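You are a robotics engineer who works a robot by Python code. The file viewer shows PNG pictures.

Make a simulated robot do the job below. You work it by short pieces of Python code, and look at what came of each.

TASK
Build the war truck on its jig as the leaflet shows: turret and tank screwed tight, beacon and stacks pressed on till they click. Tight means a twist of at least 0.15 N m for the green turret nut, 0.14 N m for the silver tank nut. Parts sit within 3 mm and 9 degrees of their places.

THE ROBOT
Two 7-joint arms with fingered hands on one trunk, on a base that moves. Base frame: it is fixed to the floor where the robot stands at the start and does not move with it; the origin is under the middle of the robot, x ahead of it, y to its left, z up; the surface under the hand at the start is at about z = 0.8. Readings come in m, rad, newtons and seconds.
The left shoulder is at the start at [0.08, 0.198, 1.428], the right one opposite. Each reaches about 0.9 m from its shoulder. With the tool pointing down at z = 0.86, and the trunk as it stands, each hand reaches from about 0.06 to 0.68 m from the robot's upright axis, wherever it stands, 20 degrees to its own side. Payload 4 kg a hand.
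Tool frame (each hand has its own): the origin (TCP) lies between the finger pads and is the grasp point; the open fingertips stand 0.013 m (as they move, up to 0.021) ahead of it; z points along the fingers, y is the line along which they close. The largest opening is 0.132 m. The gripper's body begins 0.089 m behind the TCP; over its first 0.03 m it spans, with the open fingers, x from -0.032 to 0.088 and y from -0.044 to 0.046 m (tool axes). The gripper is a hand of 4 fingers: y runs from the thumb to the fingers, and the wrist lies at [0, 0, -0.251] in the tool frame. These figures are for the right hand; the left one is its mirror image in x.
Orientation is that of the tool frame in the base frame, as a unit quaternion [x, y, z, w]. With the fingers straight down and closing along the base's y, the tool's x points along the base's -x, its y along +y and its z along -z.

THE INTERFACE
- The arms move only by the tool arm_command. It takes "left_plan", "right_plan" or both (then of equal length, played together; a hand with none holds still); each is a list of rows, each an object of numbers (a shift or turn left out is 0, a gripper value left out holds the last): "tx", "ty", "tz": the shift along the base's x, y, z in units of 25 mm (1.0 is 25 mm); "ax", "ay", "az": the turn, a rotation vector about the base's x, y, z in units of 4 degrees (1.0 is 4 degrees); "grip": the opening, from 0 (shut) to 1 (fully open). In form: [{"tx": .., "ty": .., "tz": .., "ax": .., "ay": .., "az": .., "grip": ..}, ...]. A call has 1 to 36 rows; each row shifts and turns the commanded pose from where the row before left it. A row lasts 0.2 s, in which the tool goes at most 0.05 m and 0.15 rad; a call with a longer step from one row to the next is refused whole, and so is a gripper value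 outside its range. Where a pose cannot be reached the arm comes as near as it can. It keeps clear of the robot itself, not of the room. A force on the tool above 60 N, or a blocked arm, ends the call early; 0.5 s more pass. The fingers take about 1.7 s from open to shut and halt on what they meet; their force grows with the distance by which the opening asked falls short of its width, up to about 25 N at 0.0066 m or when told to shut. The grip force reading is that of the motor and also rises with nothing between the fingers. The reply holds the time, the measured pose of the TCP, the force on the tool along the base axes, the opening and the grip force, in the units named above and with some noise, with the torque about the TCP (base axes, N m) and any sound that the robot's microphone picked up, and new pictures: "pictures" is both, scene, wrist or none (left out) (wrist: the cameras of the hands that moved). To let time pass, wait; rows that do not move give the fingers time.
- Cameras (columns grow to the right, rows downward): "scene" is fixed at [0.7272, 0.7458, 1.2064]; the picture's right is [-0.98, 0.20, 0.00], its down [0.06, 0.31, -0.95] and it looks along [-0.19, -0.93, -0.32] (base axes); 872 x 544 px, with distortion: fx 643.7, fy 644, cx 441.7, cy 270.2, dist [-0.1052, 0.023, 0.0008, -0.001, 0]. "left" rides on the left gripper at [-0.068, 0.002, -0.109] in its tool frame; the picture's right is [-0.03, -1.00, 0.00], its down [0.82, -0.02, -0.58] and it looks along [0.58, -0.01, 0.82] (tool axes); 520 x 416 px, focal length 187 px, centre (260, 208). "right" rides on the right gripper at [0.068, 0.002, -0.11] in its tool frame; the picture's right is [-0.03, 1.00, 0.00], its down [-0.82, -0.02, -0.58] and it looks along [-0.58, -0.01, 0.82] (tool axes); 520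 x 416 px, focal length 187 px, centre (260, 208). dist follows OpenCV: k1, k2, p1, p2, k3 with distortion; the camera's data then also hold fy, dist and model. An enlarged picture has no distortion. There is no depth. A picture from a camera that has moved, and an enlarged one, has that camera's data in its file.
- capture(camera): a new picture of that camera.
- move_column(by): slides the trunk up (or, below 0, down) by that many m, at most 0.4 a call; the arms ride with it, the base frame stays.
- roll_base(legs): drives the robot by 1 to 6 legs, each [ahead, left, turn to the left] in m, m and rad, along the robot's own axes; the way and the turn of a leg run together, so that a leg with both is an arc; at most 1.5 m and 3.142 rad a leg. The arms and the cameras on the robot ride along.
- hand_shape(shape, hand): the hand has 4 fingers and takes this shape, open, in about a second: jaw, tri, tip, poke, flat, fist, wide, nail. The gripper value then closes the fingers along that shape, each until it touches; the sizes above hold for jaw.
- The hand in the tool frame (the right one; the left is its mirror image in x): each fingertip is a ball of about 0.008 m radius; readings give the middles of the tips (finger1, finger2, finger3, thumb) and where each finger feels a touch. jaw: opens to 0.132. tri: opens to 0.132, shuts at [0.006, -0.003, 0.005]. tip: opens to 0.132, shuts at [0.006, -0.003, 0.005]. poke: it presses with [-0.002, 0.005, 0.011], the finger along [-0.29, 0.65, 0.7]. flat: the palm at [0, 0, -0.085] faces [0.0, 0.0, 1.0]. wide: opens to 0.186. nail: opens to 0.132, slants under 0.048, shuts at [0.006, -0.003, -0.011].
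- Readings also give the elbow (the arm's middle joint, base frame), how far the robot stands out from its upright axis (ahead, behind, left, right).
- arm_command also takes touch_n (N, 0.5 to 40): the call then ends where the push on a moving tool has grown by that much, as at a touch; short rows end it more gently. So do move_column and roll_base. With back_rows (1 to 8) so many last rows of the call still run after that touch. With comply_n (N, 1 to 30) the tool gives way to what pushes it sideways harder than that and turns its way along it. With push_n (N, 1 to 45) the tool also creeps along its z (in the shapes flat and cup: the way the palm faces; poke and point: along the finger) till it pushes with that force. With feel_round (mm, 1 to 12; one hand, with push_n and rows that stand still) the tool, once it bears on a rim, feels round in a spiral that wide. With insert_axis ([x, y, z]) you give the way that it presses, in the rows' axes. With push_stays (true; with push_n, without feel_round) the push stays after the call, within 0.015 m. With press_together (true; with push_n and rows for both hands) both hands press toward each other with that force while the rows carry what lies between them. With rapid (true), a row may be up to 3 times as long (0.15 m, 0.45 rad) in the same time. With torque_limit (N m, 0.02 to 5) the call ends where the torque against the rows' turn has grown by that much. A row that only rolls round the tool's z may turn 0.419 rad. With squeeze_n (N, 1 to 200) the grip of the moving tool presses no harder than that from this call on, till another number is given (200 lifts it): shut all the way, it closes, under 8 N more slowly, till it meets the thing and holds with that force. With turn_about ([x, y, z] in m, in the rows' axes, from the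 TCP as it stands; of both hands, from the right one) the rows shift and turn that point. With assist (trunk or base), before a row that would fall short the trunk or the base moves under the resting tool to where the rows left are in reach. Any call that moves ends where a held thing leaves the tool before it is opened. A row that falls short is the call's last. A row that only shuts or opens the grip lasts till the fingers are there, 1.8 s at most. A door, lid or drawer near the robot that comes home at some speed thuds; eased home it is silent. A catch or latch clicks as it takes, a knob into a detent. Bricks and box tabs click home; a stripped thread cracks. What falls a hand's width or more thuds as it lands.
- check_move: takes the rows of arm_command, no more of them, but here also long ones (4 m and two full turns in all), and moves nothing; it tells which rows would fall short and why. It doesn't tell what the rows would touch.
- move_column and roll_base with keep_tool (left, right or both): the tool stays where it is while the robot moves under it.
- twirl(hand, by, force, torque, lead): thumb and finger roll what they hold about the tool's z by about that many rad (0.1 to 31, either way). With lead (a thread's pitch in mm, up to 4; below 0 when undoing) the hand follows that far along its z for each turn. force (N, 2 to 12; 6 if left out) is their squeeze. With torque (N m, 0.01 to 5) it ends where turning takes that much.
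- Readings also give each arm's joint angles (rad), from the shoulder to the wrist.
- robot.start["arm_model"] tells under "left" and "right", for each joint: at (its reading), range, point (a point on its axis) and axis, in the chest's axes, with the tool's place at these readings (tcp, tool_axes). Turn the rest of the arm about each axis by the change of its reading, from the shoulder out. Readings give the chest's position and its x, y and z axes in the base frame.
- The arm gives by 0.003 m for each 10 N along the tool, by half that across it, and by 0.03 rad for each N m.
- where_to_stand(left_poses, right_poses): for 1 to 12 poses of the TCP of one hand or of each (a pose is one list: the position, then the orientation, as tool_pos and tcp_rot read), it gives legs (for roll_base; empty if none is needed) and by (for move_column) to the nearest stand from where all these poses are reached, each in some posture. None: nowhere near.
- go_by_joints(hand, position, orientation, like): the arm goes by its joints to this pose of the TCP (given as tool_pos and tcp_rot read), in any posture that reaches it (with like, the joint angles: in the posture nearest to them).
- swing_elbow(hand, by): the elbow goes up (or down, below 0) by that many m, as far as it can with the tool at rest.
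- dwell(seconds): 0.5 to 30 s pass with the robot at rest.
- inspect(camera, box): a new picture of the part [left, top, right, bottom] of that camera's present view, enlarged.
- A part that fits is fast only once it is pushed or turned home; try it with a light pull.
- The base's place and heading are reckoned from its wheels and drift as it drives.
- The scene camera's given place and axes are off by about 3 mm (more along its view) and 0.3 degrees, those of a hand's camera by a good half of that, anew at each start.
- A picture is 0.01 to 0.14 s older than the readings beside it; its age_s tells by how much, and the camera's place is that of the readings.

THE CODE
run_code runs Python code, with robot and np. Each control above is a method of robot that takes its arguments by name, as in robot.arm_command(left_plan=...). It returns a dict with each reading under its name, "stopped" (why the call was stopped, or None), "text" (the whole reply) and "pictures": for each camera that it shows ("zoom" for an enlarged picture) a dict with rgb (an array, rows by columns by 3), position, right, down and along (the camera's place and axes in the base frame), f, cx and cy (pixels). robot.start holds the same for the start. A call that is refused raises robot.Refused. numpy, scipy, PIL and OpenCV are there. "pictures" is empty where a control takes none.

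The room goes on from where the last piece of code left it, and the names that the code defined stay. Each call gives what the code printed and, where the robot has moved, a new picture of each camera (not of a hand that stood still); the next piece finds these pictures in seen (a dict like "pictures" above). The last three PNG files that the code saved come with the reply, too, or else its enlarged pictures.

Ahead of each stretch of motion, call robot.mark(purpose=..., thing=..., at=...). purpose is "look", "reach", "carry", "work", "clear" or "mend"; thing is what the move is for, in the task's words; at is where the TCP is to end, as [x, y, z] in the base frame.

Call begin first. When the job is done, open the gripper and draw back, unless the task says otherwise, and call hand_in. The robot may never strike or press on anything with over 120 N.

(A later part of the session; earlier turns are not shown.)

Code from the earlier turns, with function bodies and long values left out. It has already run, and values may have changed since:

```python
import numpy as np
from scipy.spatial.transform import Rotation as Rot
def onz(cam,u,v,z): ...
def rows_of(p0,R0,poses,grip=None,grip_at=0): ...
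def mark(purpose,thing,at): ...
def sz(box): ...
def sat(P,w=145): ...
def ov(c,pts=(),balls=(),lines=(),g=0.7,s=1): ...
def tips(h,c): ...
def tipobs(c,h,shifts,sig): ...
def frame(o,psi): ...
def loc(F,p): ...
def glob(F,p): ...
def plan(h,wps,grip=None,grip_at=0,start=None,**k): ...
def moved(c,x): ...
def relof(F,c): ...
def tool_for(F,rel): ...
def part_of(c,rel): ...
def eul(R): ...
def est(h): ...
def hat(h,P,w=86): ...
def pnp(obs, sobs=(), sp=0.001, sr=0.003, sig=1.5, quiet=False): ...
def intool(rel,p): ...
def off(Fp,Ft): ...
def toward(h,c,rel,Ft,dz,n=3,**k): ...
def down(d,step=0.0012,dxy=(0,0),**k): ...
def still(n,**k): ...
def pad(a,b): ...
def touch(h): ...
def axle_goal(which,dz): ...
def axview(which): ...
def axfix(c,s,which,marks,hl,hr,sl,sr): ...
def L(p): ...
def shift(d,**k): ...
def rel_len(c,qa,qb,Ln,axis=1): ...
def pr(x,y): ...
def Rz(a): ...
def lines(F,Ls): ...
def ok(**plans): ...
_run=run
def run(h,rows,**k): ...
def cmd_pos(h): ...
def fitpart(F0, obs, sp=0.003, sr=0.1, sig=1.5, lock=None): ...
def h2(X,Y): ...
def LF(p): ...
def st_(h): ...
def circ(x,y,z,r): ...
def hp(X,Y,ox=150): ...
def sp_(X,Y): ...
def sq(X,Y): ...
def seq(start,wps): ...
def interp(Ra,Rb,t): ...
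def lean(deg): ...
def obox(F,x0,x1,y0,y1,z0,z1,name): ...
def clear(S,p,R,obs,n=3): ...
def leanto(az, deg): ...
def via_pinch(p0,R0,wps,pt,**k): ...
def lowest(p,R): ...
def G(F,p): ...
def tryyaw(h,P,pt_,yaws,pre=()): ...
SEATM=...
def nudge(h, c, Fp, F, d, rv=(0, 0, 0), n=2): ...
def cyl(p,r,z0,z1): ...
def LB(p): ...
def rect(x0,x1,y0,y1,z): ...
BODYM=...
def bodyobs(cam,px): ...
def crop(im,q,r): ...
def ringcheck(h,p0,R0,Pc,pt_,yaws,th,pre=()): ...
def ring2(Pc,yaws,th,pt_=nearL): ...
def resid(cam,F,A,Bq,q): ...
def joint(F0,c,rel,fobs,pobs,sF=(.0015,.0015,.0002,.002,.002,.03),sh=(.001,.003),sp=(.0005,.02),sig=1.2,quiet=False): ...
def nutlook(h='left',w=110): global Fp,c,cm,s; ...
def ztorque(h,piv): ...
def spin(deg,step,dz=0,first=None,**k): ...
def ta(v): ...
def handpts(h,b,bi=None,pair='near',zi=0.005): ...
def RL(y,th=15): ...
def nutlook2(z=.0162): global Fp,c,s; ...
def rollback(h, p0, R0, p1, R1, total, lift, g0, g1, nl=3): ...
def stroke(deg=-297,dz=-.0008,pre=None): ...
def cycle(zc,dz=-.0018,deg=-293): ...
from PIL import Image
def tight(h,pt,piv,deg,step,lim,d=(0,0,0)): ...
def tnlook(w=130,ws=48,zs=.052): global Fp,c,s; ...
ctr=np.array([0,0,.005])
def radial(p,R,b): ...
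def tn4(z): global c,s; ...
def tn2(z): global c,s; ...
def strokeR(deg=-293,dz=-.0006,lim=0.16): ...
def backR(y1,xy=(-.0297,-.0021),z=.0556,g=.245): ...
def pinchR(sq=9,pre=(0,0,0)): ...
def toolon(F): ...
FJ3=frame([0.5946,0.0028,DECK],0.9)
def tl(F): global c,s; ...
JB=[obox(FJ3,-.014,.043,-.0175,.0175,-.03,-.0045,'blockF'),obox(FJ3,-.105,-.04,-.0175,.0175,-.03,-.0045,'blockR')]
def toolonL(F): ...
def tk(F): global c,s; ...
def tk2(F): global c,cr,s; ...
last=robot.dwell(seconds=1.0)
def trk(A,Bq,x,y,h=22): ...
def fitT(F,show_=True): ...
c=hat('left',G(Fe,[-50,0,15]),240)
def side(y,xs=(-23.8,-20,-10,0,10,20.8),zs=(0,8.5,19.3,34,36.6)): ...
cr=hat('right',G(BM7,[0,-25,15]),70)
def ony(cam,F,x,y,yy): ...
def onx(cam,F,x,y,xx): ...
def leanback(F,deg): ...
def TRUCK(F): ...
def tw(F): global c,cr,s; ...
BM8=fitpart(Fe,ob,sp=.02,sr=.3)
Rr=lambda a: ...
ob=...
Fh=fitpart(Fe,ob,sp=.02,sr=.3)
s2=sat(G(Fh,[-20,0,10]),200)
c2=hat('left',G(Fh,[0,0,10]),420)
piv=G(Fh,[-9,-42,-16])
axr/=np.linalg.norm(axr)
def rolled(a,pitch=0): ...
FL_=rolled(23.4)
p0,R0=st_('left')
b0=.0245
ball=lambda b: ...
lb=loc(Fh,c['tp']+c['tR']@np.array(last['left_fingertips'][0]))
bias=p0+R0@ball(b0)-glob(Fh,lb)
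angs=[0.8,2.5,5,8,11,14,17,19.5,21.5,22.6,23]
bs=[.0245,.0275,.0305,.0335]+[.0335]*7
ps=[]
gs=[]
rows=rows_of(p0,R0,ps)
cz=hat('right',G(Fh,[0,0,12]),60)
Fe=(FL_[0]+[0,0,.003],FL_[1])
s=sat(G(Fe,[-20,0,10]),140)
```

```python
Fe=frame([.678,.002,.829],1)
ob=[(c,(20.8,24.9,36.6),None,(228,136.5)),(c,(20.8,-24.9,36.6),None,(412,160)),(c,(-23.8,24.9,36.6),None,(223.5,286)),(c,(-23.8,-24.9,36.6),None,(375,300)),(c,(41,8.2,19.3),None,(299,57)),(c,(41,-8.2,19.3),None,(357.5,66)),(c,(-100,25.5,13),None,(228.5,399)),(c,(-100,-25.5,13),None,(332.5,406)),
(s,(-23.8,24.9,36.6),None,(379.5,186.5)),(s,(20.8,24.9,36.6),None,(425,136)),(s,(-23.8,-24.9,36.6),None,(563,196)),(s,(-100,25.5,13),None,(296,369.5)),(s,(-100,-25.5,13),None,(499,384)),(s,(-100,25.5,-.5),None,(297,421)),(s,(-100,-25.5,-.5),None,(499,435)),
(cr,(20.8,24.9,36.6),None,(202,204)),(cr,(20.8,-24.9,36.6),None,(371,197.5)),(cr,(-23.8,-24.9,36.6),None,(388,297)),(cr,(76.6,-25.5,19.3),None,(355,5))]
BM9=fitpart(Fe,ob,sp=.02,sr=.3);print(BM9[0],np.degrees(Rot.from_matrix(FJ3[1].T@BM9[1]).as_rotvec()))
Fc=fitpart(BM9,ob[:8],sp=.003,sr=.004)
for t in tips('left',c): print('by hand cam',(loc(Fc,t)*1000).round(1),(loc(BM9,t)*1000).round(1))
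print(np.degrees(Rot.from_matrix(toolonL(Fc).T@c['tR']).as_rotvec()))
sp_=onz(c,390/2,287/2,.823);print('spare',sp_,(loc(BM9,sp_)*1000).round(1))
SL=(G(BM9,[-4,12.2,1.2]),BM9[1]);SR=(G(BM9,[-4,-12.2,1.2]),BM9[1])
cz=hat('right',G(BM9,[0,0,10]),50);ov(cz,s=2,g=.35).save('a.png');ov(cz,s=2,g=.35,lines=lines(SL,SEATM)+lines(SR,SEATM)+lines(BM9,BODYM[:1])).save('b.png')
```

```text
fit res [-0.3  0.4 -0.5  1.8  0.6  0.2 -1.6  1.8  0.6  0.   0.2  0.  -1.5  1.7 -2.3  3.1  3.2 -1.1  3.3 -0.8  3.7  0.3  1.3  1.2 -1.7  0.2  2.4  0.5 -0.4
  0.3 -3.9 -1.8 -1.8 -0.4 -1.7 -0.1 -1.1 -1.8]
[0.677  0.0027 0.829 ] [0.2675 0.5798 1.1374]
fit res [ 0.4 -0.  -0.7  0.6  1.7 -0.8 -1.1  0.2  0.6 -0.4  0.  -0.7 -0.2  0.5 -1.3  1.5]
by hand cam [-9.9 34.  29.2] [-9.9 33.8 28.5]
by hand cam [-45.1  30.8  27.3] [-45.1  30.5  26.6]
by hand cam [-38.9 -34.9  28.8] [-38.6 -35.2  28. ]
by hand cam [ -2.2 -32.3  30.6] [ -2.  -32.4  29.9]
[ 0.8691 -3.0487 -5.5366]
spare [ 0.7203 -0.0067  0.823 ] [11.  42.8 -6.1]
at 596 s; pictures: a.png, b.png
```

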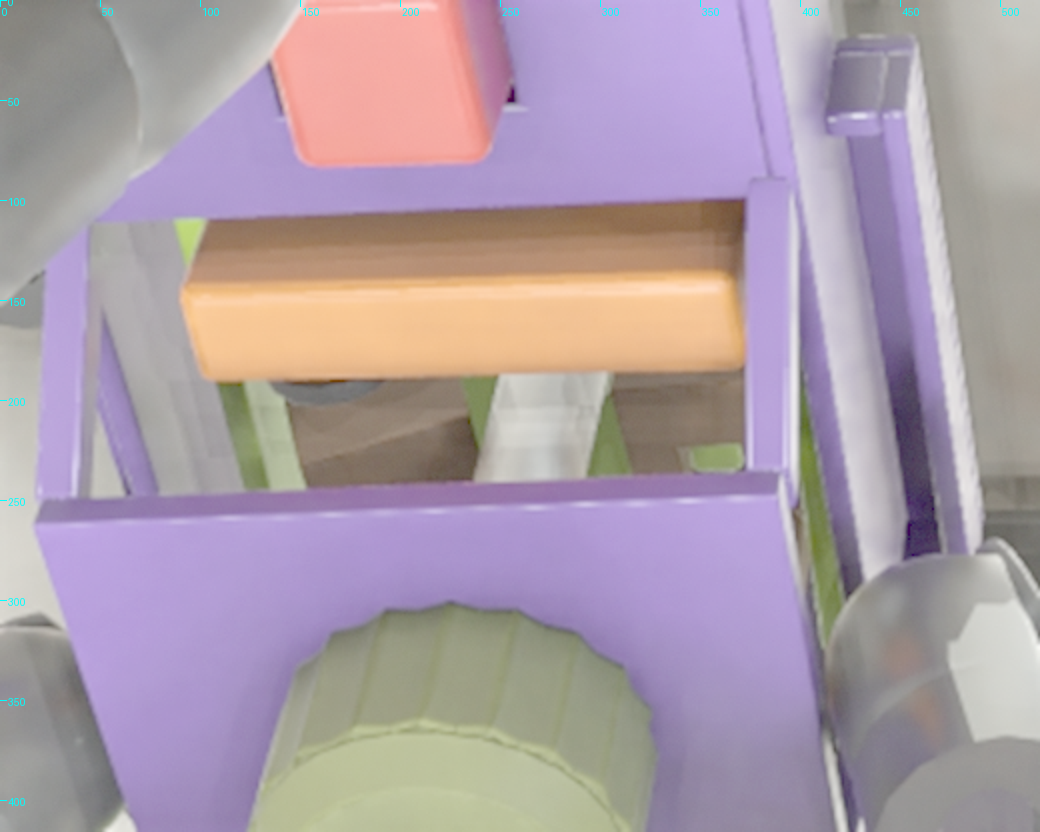

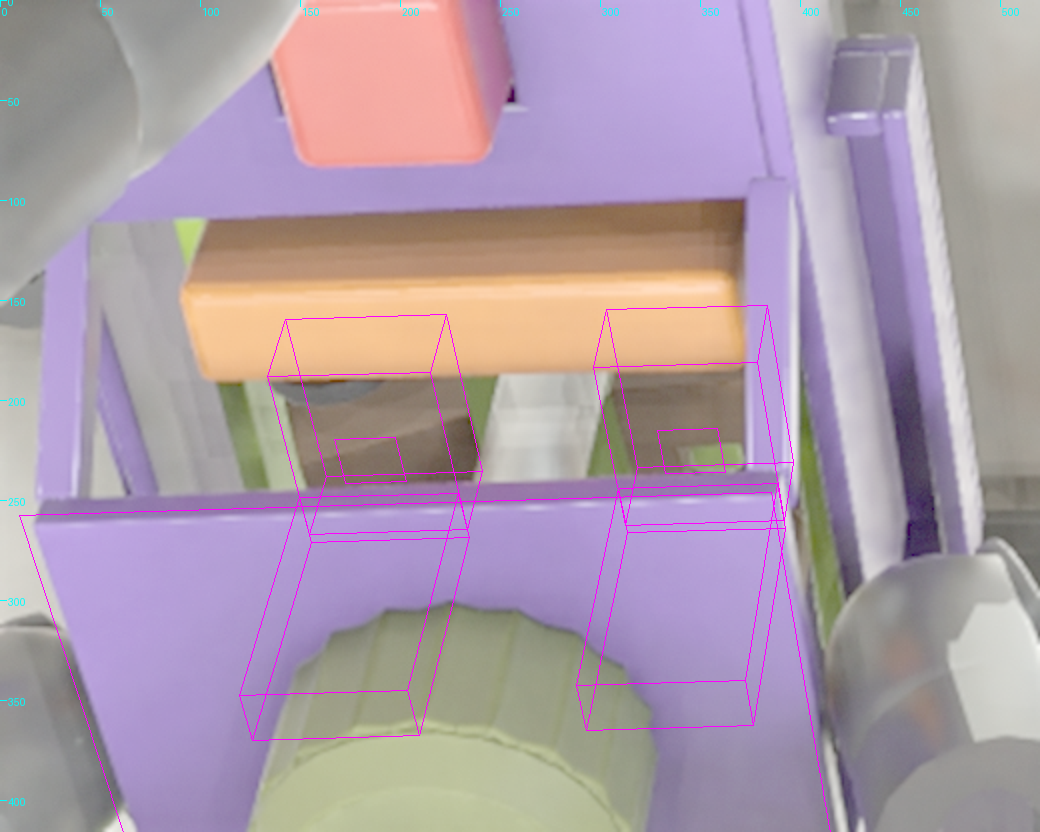

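```python
p0,R0=st_('left');print('cmd in body',(loc(BM9,p0+R0@ctr)*1000).round(1),(loc(BM9,c['tp']+c['tR']@ctr)*1000).round(1))
BM9=frame(BM9[0],2.0)
Rg=toolonL(BM9);pg=G(BM9,[3.5,0,4.2])
ps=via_pinch(p0,R0,[(G(BM9,[0,0,22]),Rg),(G(BM9,[3.5,0,13]),Rg),(pg,Rg)],ctr,speed=.008,rad=.006)
rows=[dict(grip=.52)]+rows_of(p0,R0,ps);print(len(rows),ok(left_plan=rows))
JBn=[obox(FJ3,-.008,.030,-.017,.017,-.023,-.0045,'front block'),obox(FJ3,-.095,-.047,-.017,.017,-.023,-.0045,'rear block'),obox(FJ3,-.135,.067,-.06,.0415,-.033,-.0232,'plate')]
for p,R in ps: print((loc(BM9,p+R@ctr)*1000).round(1),clear(handpts('left',.0423),p,R,TRUCK(BM9)+JBn))
print(JB[0][1:],JB[1][1:])
Image.fromarray(np.zeros((8,8,3),np.uint8)).save('t.png')
```

```text
cmd in body [-24.4  -0.9  27.7] [-24.   -0.9  28.3]
9 True
[-22.1  -0.9  27.4] [(np.float64(5.6), 'wheels', [21.0, 43.0, 13.0]), (np.float64(9.4), 'roof', [-18.0, -42.0, 5.0]), (np.float64(10.4), 'sides', [-18.0, -42.0, 5.0])]
[-17.2  -0.7  26.2] [(np.float64(4.7), 'wheels', [21.0, 43.0, 13.0]), (np.float64(9.9), 'sides', [-18.0, -42.0, 5.0]), (np.float64(10.2), 'roof', [-18.0, -42.0, 5.0])]
[-10.3  -0.4  24.5] [(np.float64(3.4), 'wheels', [21.0, 43.0, 13.0]), (np.float64(9.3), 'cab rear', [18.0, 42.0, 5.0]), (np.float64(9.4), 'sides', [-18.0, -42.0, 5.0])]
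[-3.5 -0.1 22.8] [(np.float64(2.3), 'wheels', [21.0, 43.0, 13.0]), (np.float64(8.7), 'sides', [18.0, 42.0, 5.0]), (np.float64(8.9), 'cab rear', [18.0, 42.0, 5.0])]
[ 1.5 -0.  18.1] [(np.float64(4.2), 'wheels', [18.0, 42.0, 5.0]), (np.float64(6.6), 'pockets', [18.0, 42.0, 5.0]), (np.float64(8.8), 'sides', [18.0, 42.0, 5.0])]
[ 3.3 -0.  11.4] [(np.float64(3.2), 'front block', [-18.0, -59.0, -6.0]), (np.float64(3.4), 'pockets', [-18.0, 42.0, 5.0]), (np.float64(3.8), 'wheels', [18.0, 42.0, 5.0])]
[3.5 0.  6.3] [(np.float64(-0.5), 'front block', [-18.0, -59.0, -6.0]), (np.float64(3.0), 'pockets', [18.0, -42.0, 5.0]), (np.float64(3.2), 'plate', [-21.0, -43.0, 13.0])]
[3.5 0.  4.2] [(np.float64(-1.6), 'front block', [-18.0, -59.0, -6.0]), (np.float64(1.1), 'plate', [-21.0, -43.0, 13.0]), (np.float64(3.0), 'pockets', [18.0, -42.0, 5.0])]
(array([-0.014 , -0.0175, -0.03  ]), array([ 0.043 ,  0.0175, -0.0045]), 'blockF') (array([-0.105 , -0.0175, -0.03  ]), array([-0.04  ,  0.0175, -0.0045]), 'blockR')
at 596 s; pictures: scene, t.png
```

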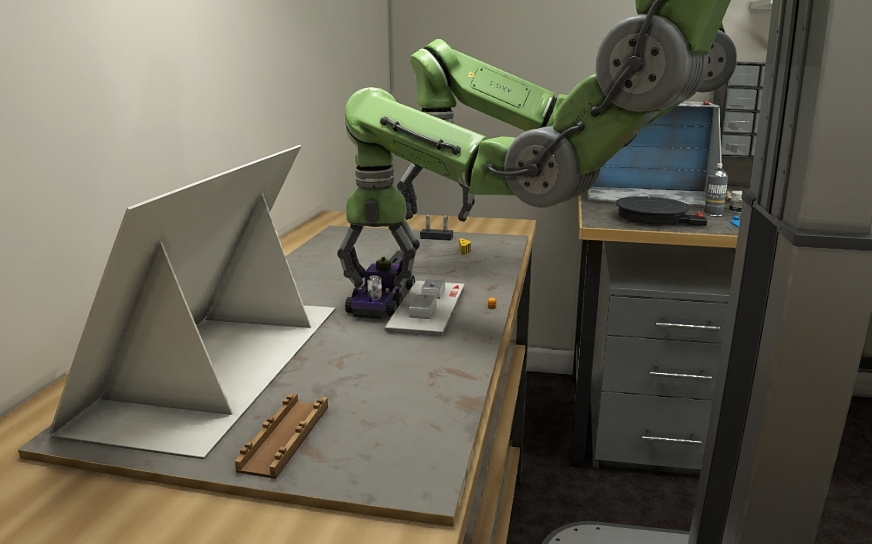

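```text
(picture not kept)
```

```python
rows=rows_of(p0,R0,ps);rows[0]['grip']=.505
mark('mend','war truck',ps[-1][0]);run('left',rows+still(1),touch_n=2.5);touch('left')
def tg(F):
    global c,s,cr
    c=hat('left',G(F,[0,0,10]),240);s=sat(G(F,[-5,0,12]),110);cr=hat('right',G(F,[0,0,10]),120);Bl=[(t,.008) for t in tips('left',c)]
    L=lines(F,BODYM[:3]+rect(-19.5,30,-31.3,31.3,8.5))
    ov(c,s=2,g=.65,balls=Bl,lines=L).save('a.png');ov(s,s=2,g=.65,balls=Bl,lines=L).save('b.png');ov(cr,s=2,g=.65,balls=Bl,lines=L).save('c.png')
    print('ctr in body',(loc(F,c['tp']+c['tR']@ctr)*1000).round(1),'cmd',(loc(F,cmd_pos('left')+c['tR']@ctr)*1000).round(1),np.degrees(Rot.from_matrix(toolonL(F).T@c['tR']).as_rotvec()).round(1))
tg(BM9)
```

```text
t 598.2 stopped: None
left [ 0.6758 -0.0012  0.8381] yaw,pitch,roll [-88.2  -0.2  -0.1] F [-1.2 -0.1  0.3] M [-0.01 -0.01  0.02] w 0.0658 gf 0.1 q [-0.5   0.41  0.14  1.17  2.41  2.12  2.94]
["left joints allow a turn about the tool's z of: [6.109, 0.0]"]
[[-0.0179, 0.0403, 0.0047], [0.0177, 0.0412, 0.0055], [0.0171, -0.0413, 0.0043], [-0.0194, -0.0414, 0.0043]] []
ctr in body [ 3.5 -1.1  3.8] cmd [3.2 0.1 3.7] [-0.1 -0.2  0.2]
at 598 s; pictures: scene, left, a.png, b.png, c.png
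```

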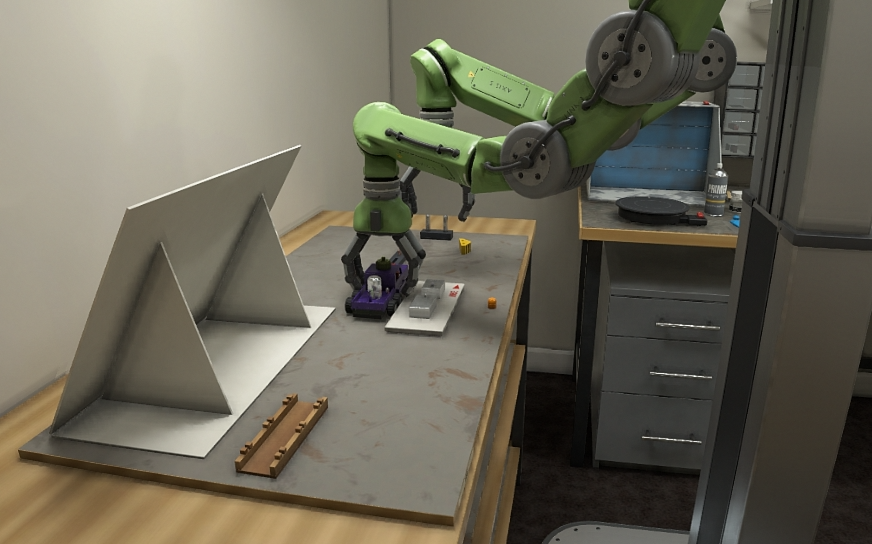

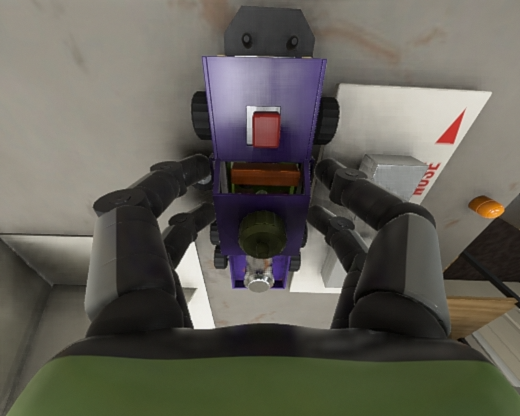

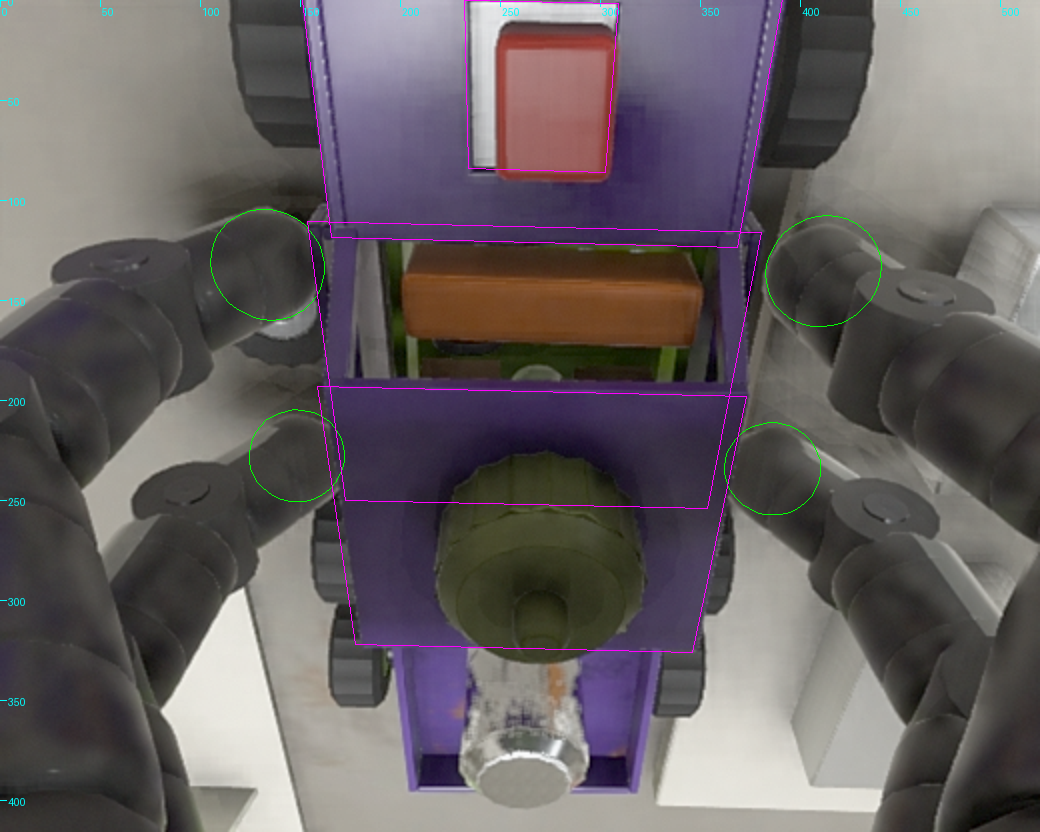

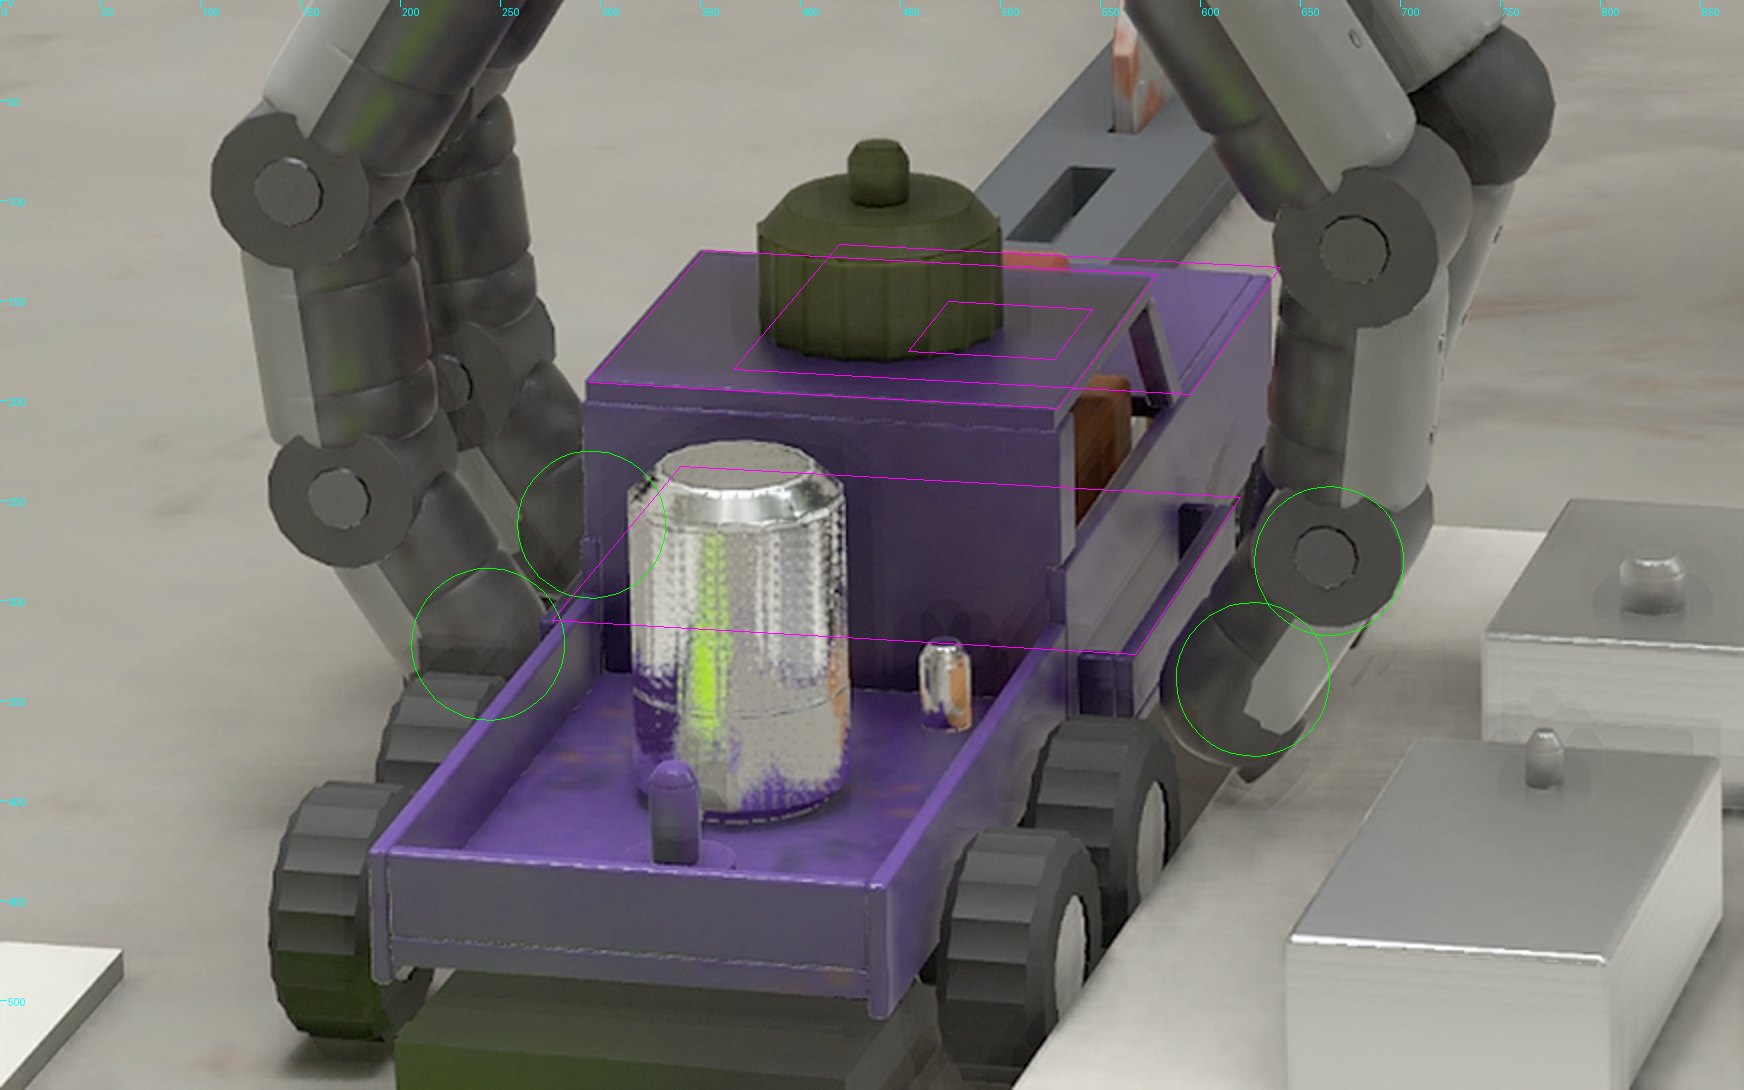

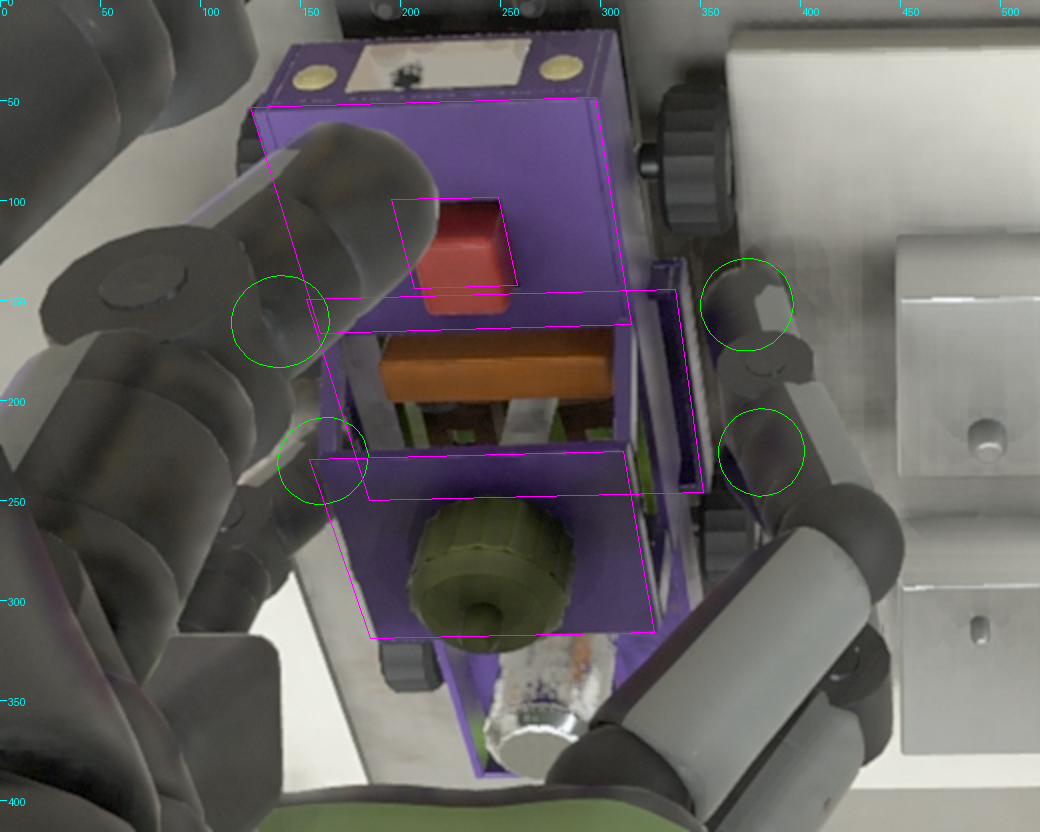

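```python
_run('left',[dict(grip=.35),{},{},{},{}],squeeze_n=12);touch('left');print(last['left_mean force'])
tg(BM9)
```

```text
t 600.1 stopped: None
left [ 0.6801 -0.002   0.8476] yaw,pitch,roll [-88.   -0.9   0.4] F [-4.3  2.1 35.6] M [ 0.64 -0.58  0.03] w 0.0452 gf 3.3 q [-0.51  0.42  0.15  1.17  2.39  2.14  2.94]
["left joints allow a turn about the tool's z of: [6.109, 0.0]"]
[[-0.0185, 0.0344, 0.0052], [0.0178, 0.0337, 0.0061], [0.0183, -0.0276, 0.0037], [-0.0182, -0.0257, 0.0042]] ['left_touch: [[-0.0177, 0.0352, 0.014], [0.0183, 0.0351, 0.0145], [0.0185, -0.0276, 0.0128], [-0.0151, -0.0267, 0.0117]]']
[-0.21, 0.1, 8.07]
ctr in body [ 4.7  4.4 13.9] cmd [ 3.3 -0.6  4.1] [-0.9  0.3  0.1]
at 603 s; pictures: scene, left, a.png, b.png, c.png
```

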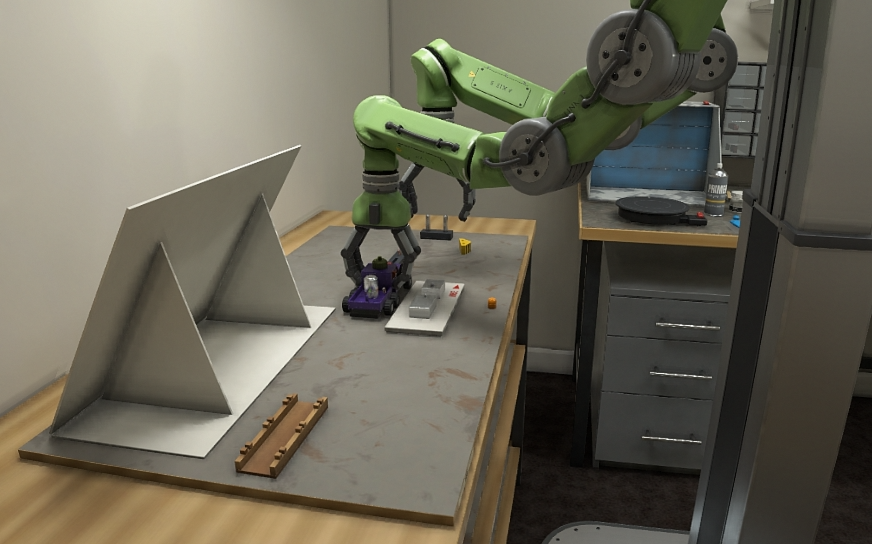

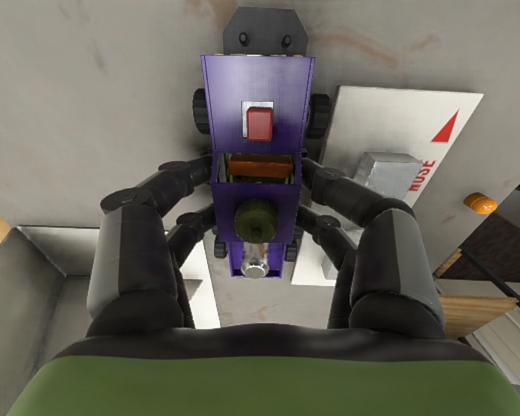

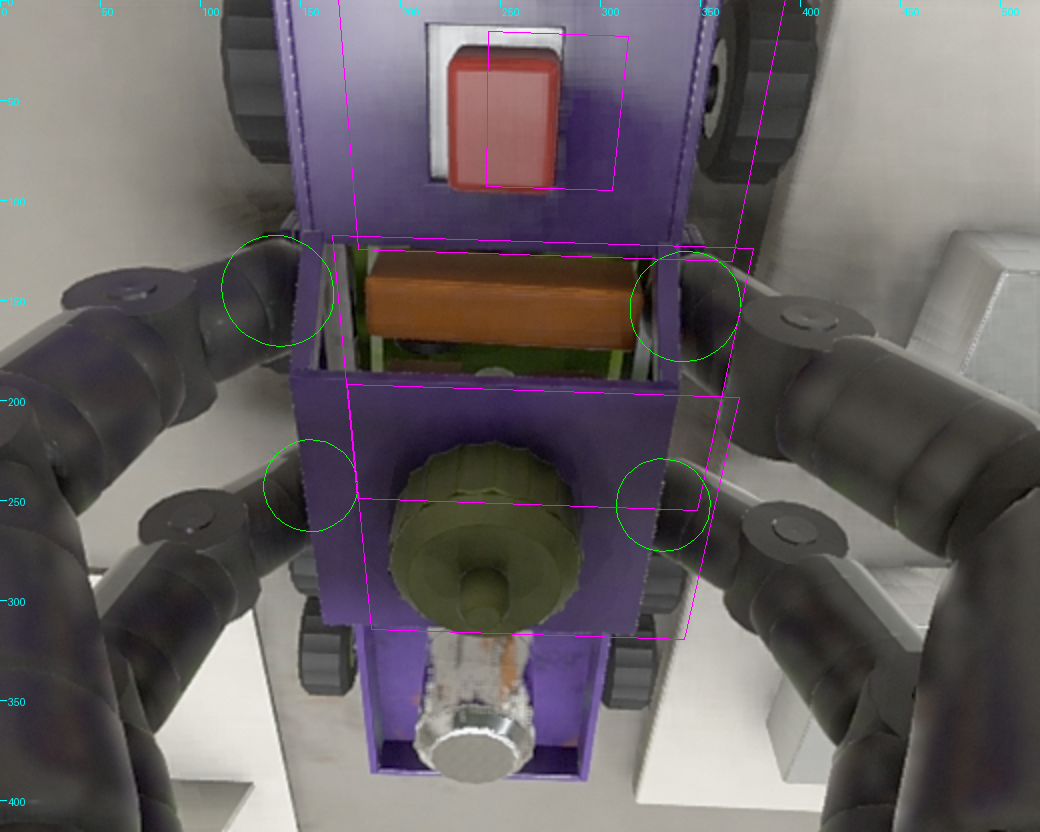

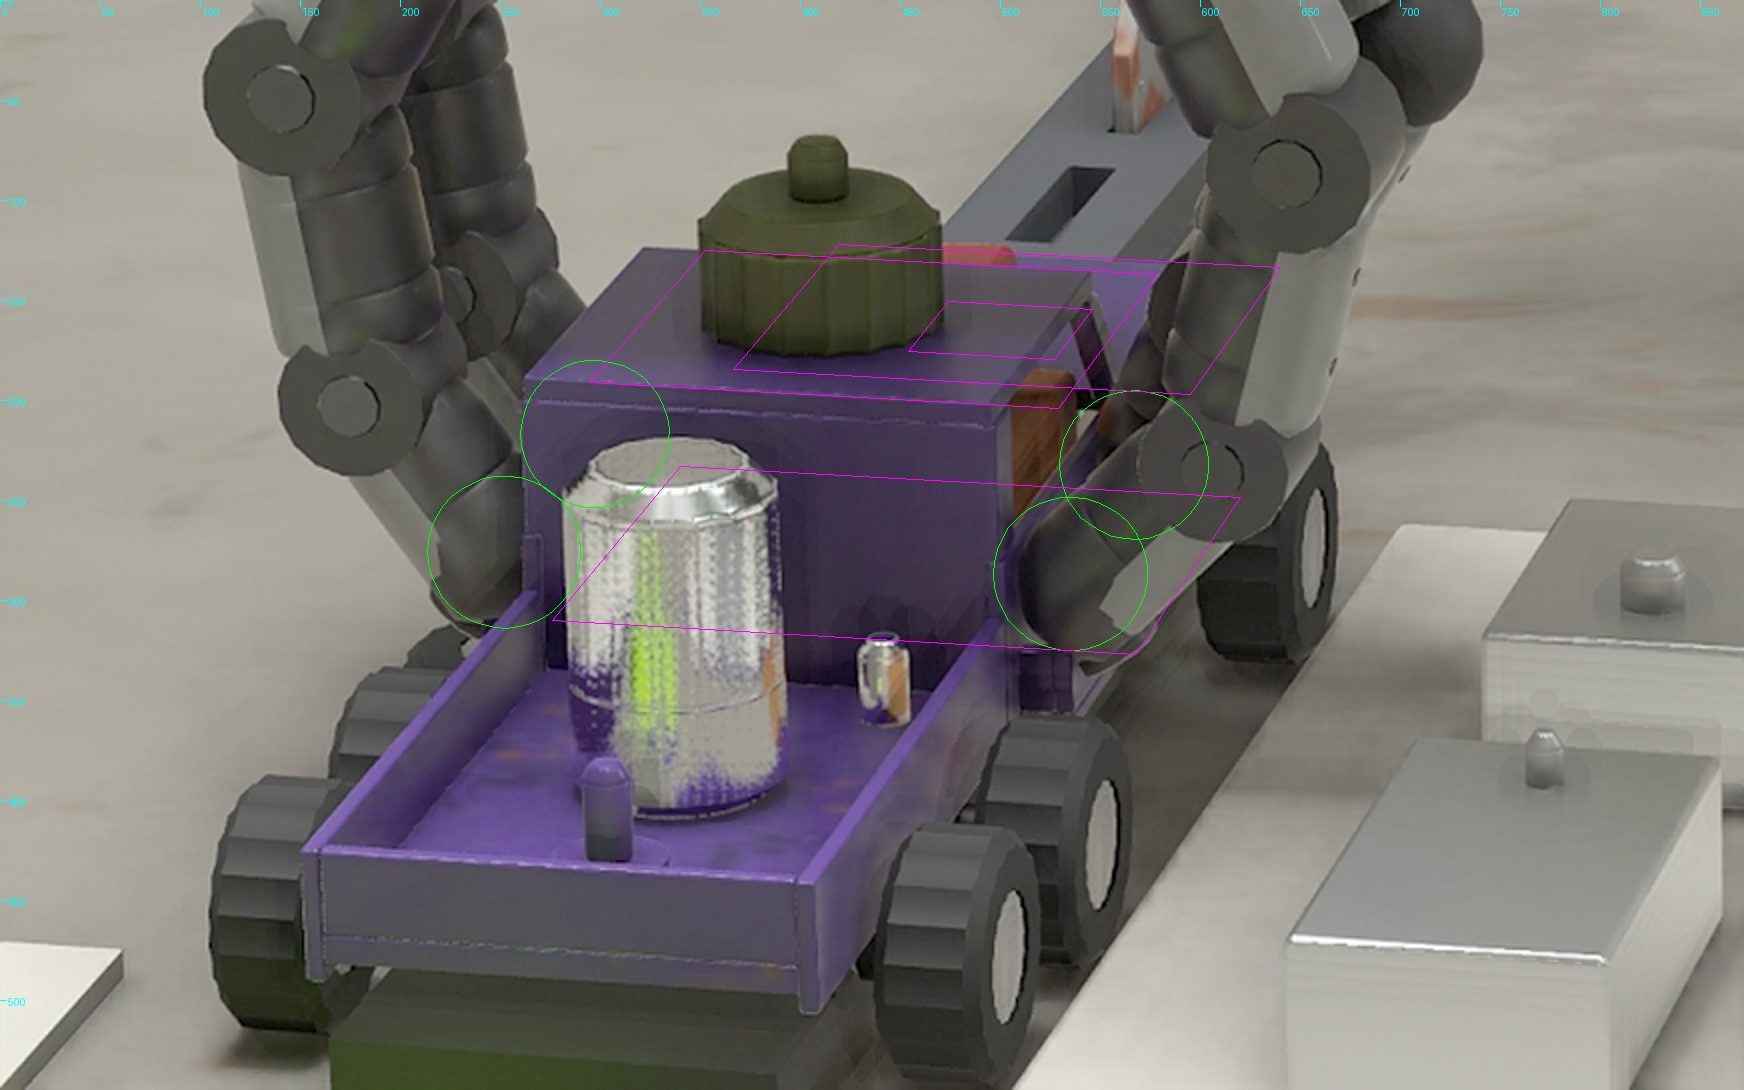

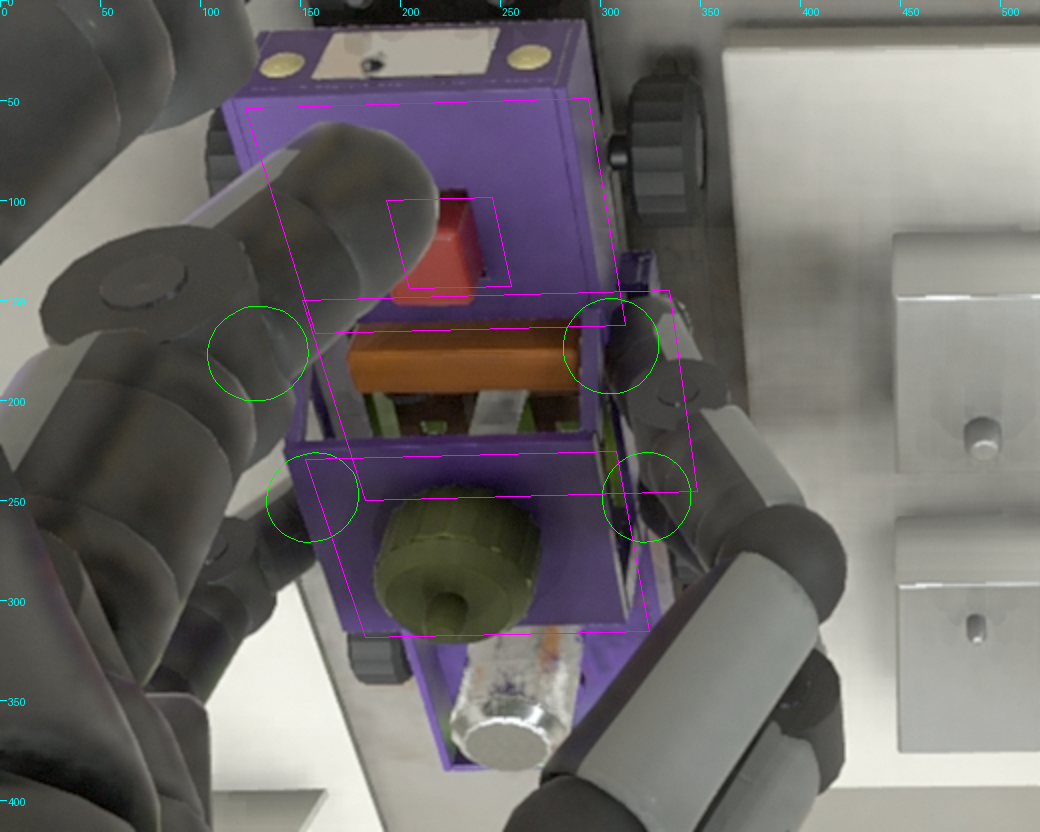

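```python
print(last['time'])
rows=[shift([0,0,.005]),shift([.001,0,.005]),shift([.002,0,.004]),dict(shift([.002,0,.001]),grip=.40),dict(grip=.47),{},{}]
_run('left',rows);touch('left');print(last.get('left_mean force'))
Fe=frame(BM9[0]+[.006,-.001,0],2.3);tg(Fe)
cz=hat('right',G(Fe,[0,0,10]),50);ov(cz,s=2,g=.35).save('c.png')
```

```text
600.1
t 608.7 stopped: None
left [ 0.6814 -0.0017  0.8538] yaw,pitch,roll [-88.1   0.1   0.3] F [ 0.5 -0.3  0.6] M [-0.01 -0.01 -0.02] w 0.0615 gf 0.0 q [-0.5   0.42  0.17  1.16  2.37  2.18  2.91]
["left joints allow a turn about the tool's z of: [6.109, 0.0]"]
[[-0.0181, 0.039, 0.0049], [0.0182, 0.0388, 0.0049], [0.0189, -0.0382, 0.0046], [-0.0186, -0.0394, 0.005]] []
[-0.17, -0.12, -0.12]
ctr in body [ 2.1 -1.6 19.7] cmd [ 2.9 -1.1 18.9] [0.  0.3 0.5]
at 609 s; pictures: scene, left, a.png, b.png, c.png
```

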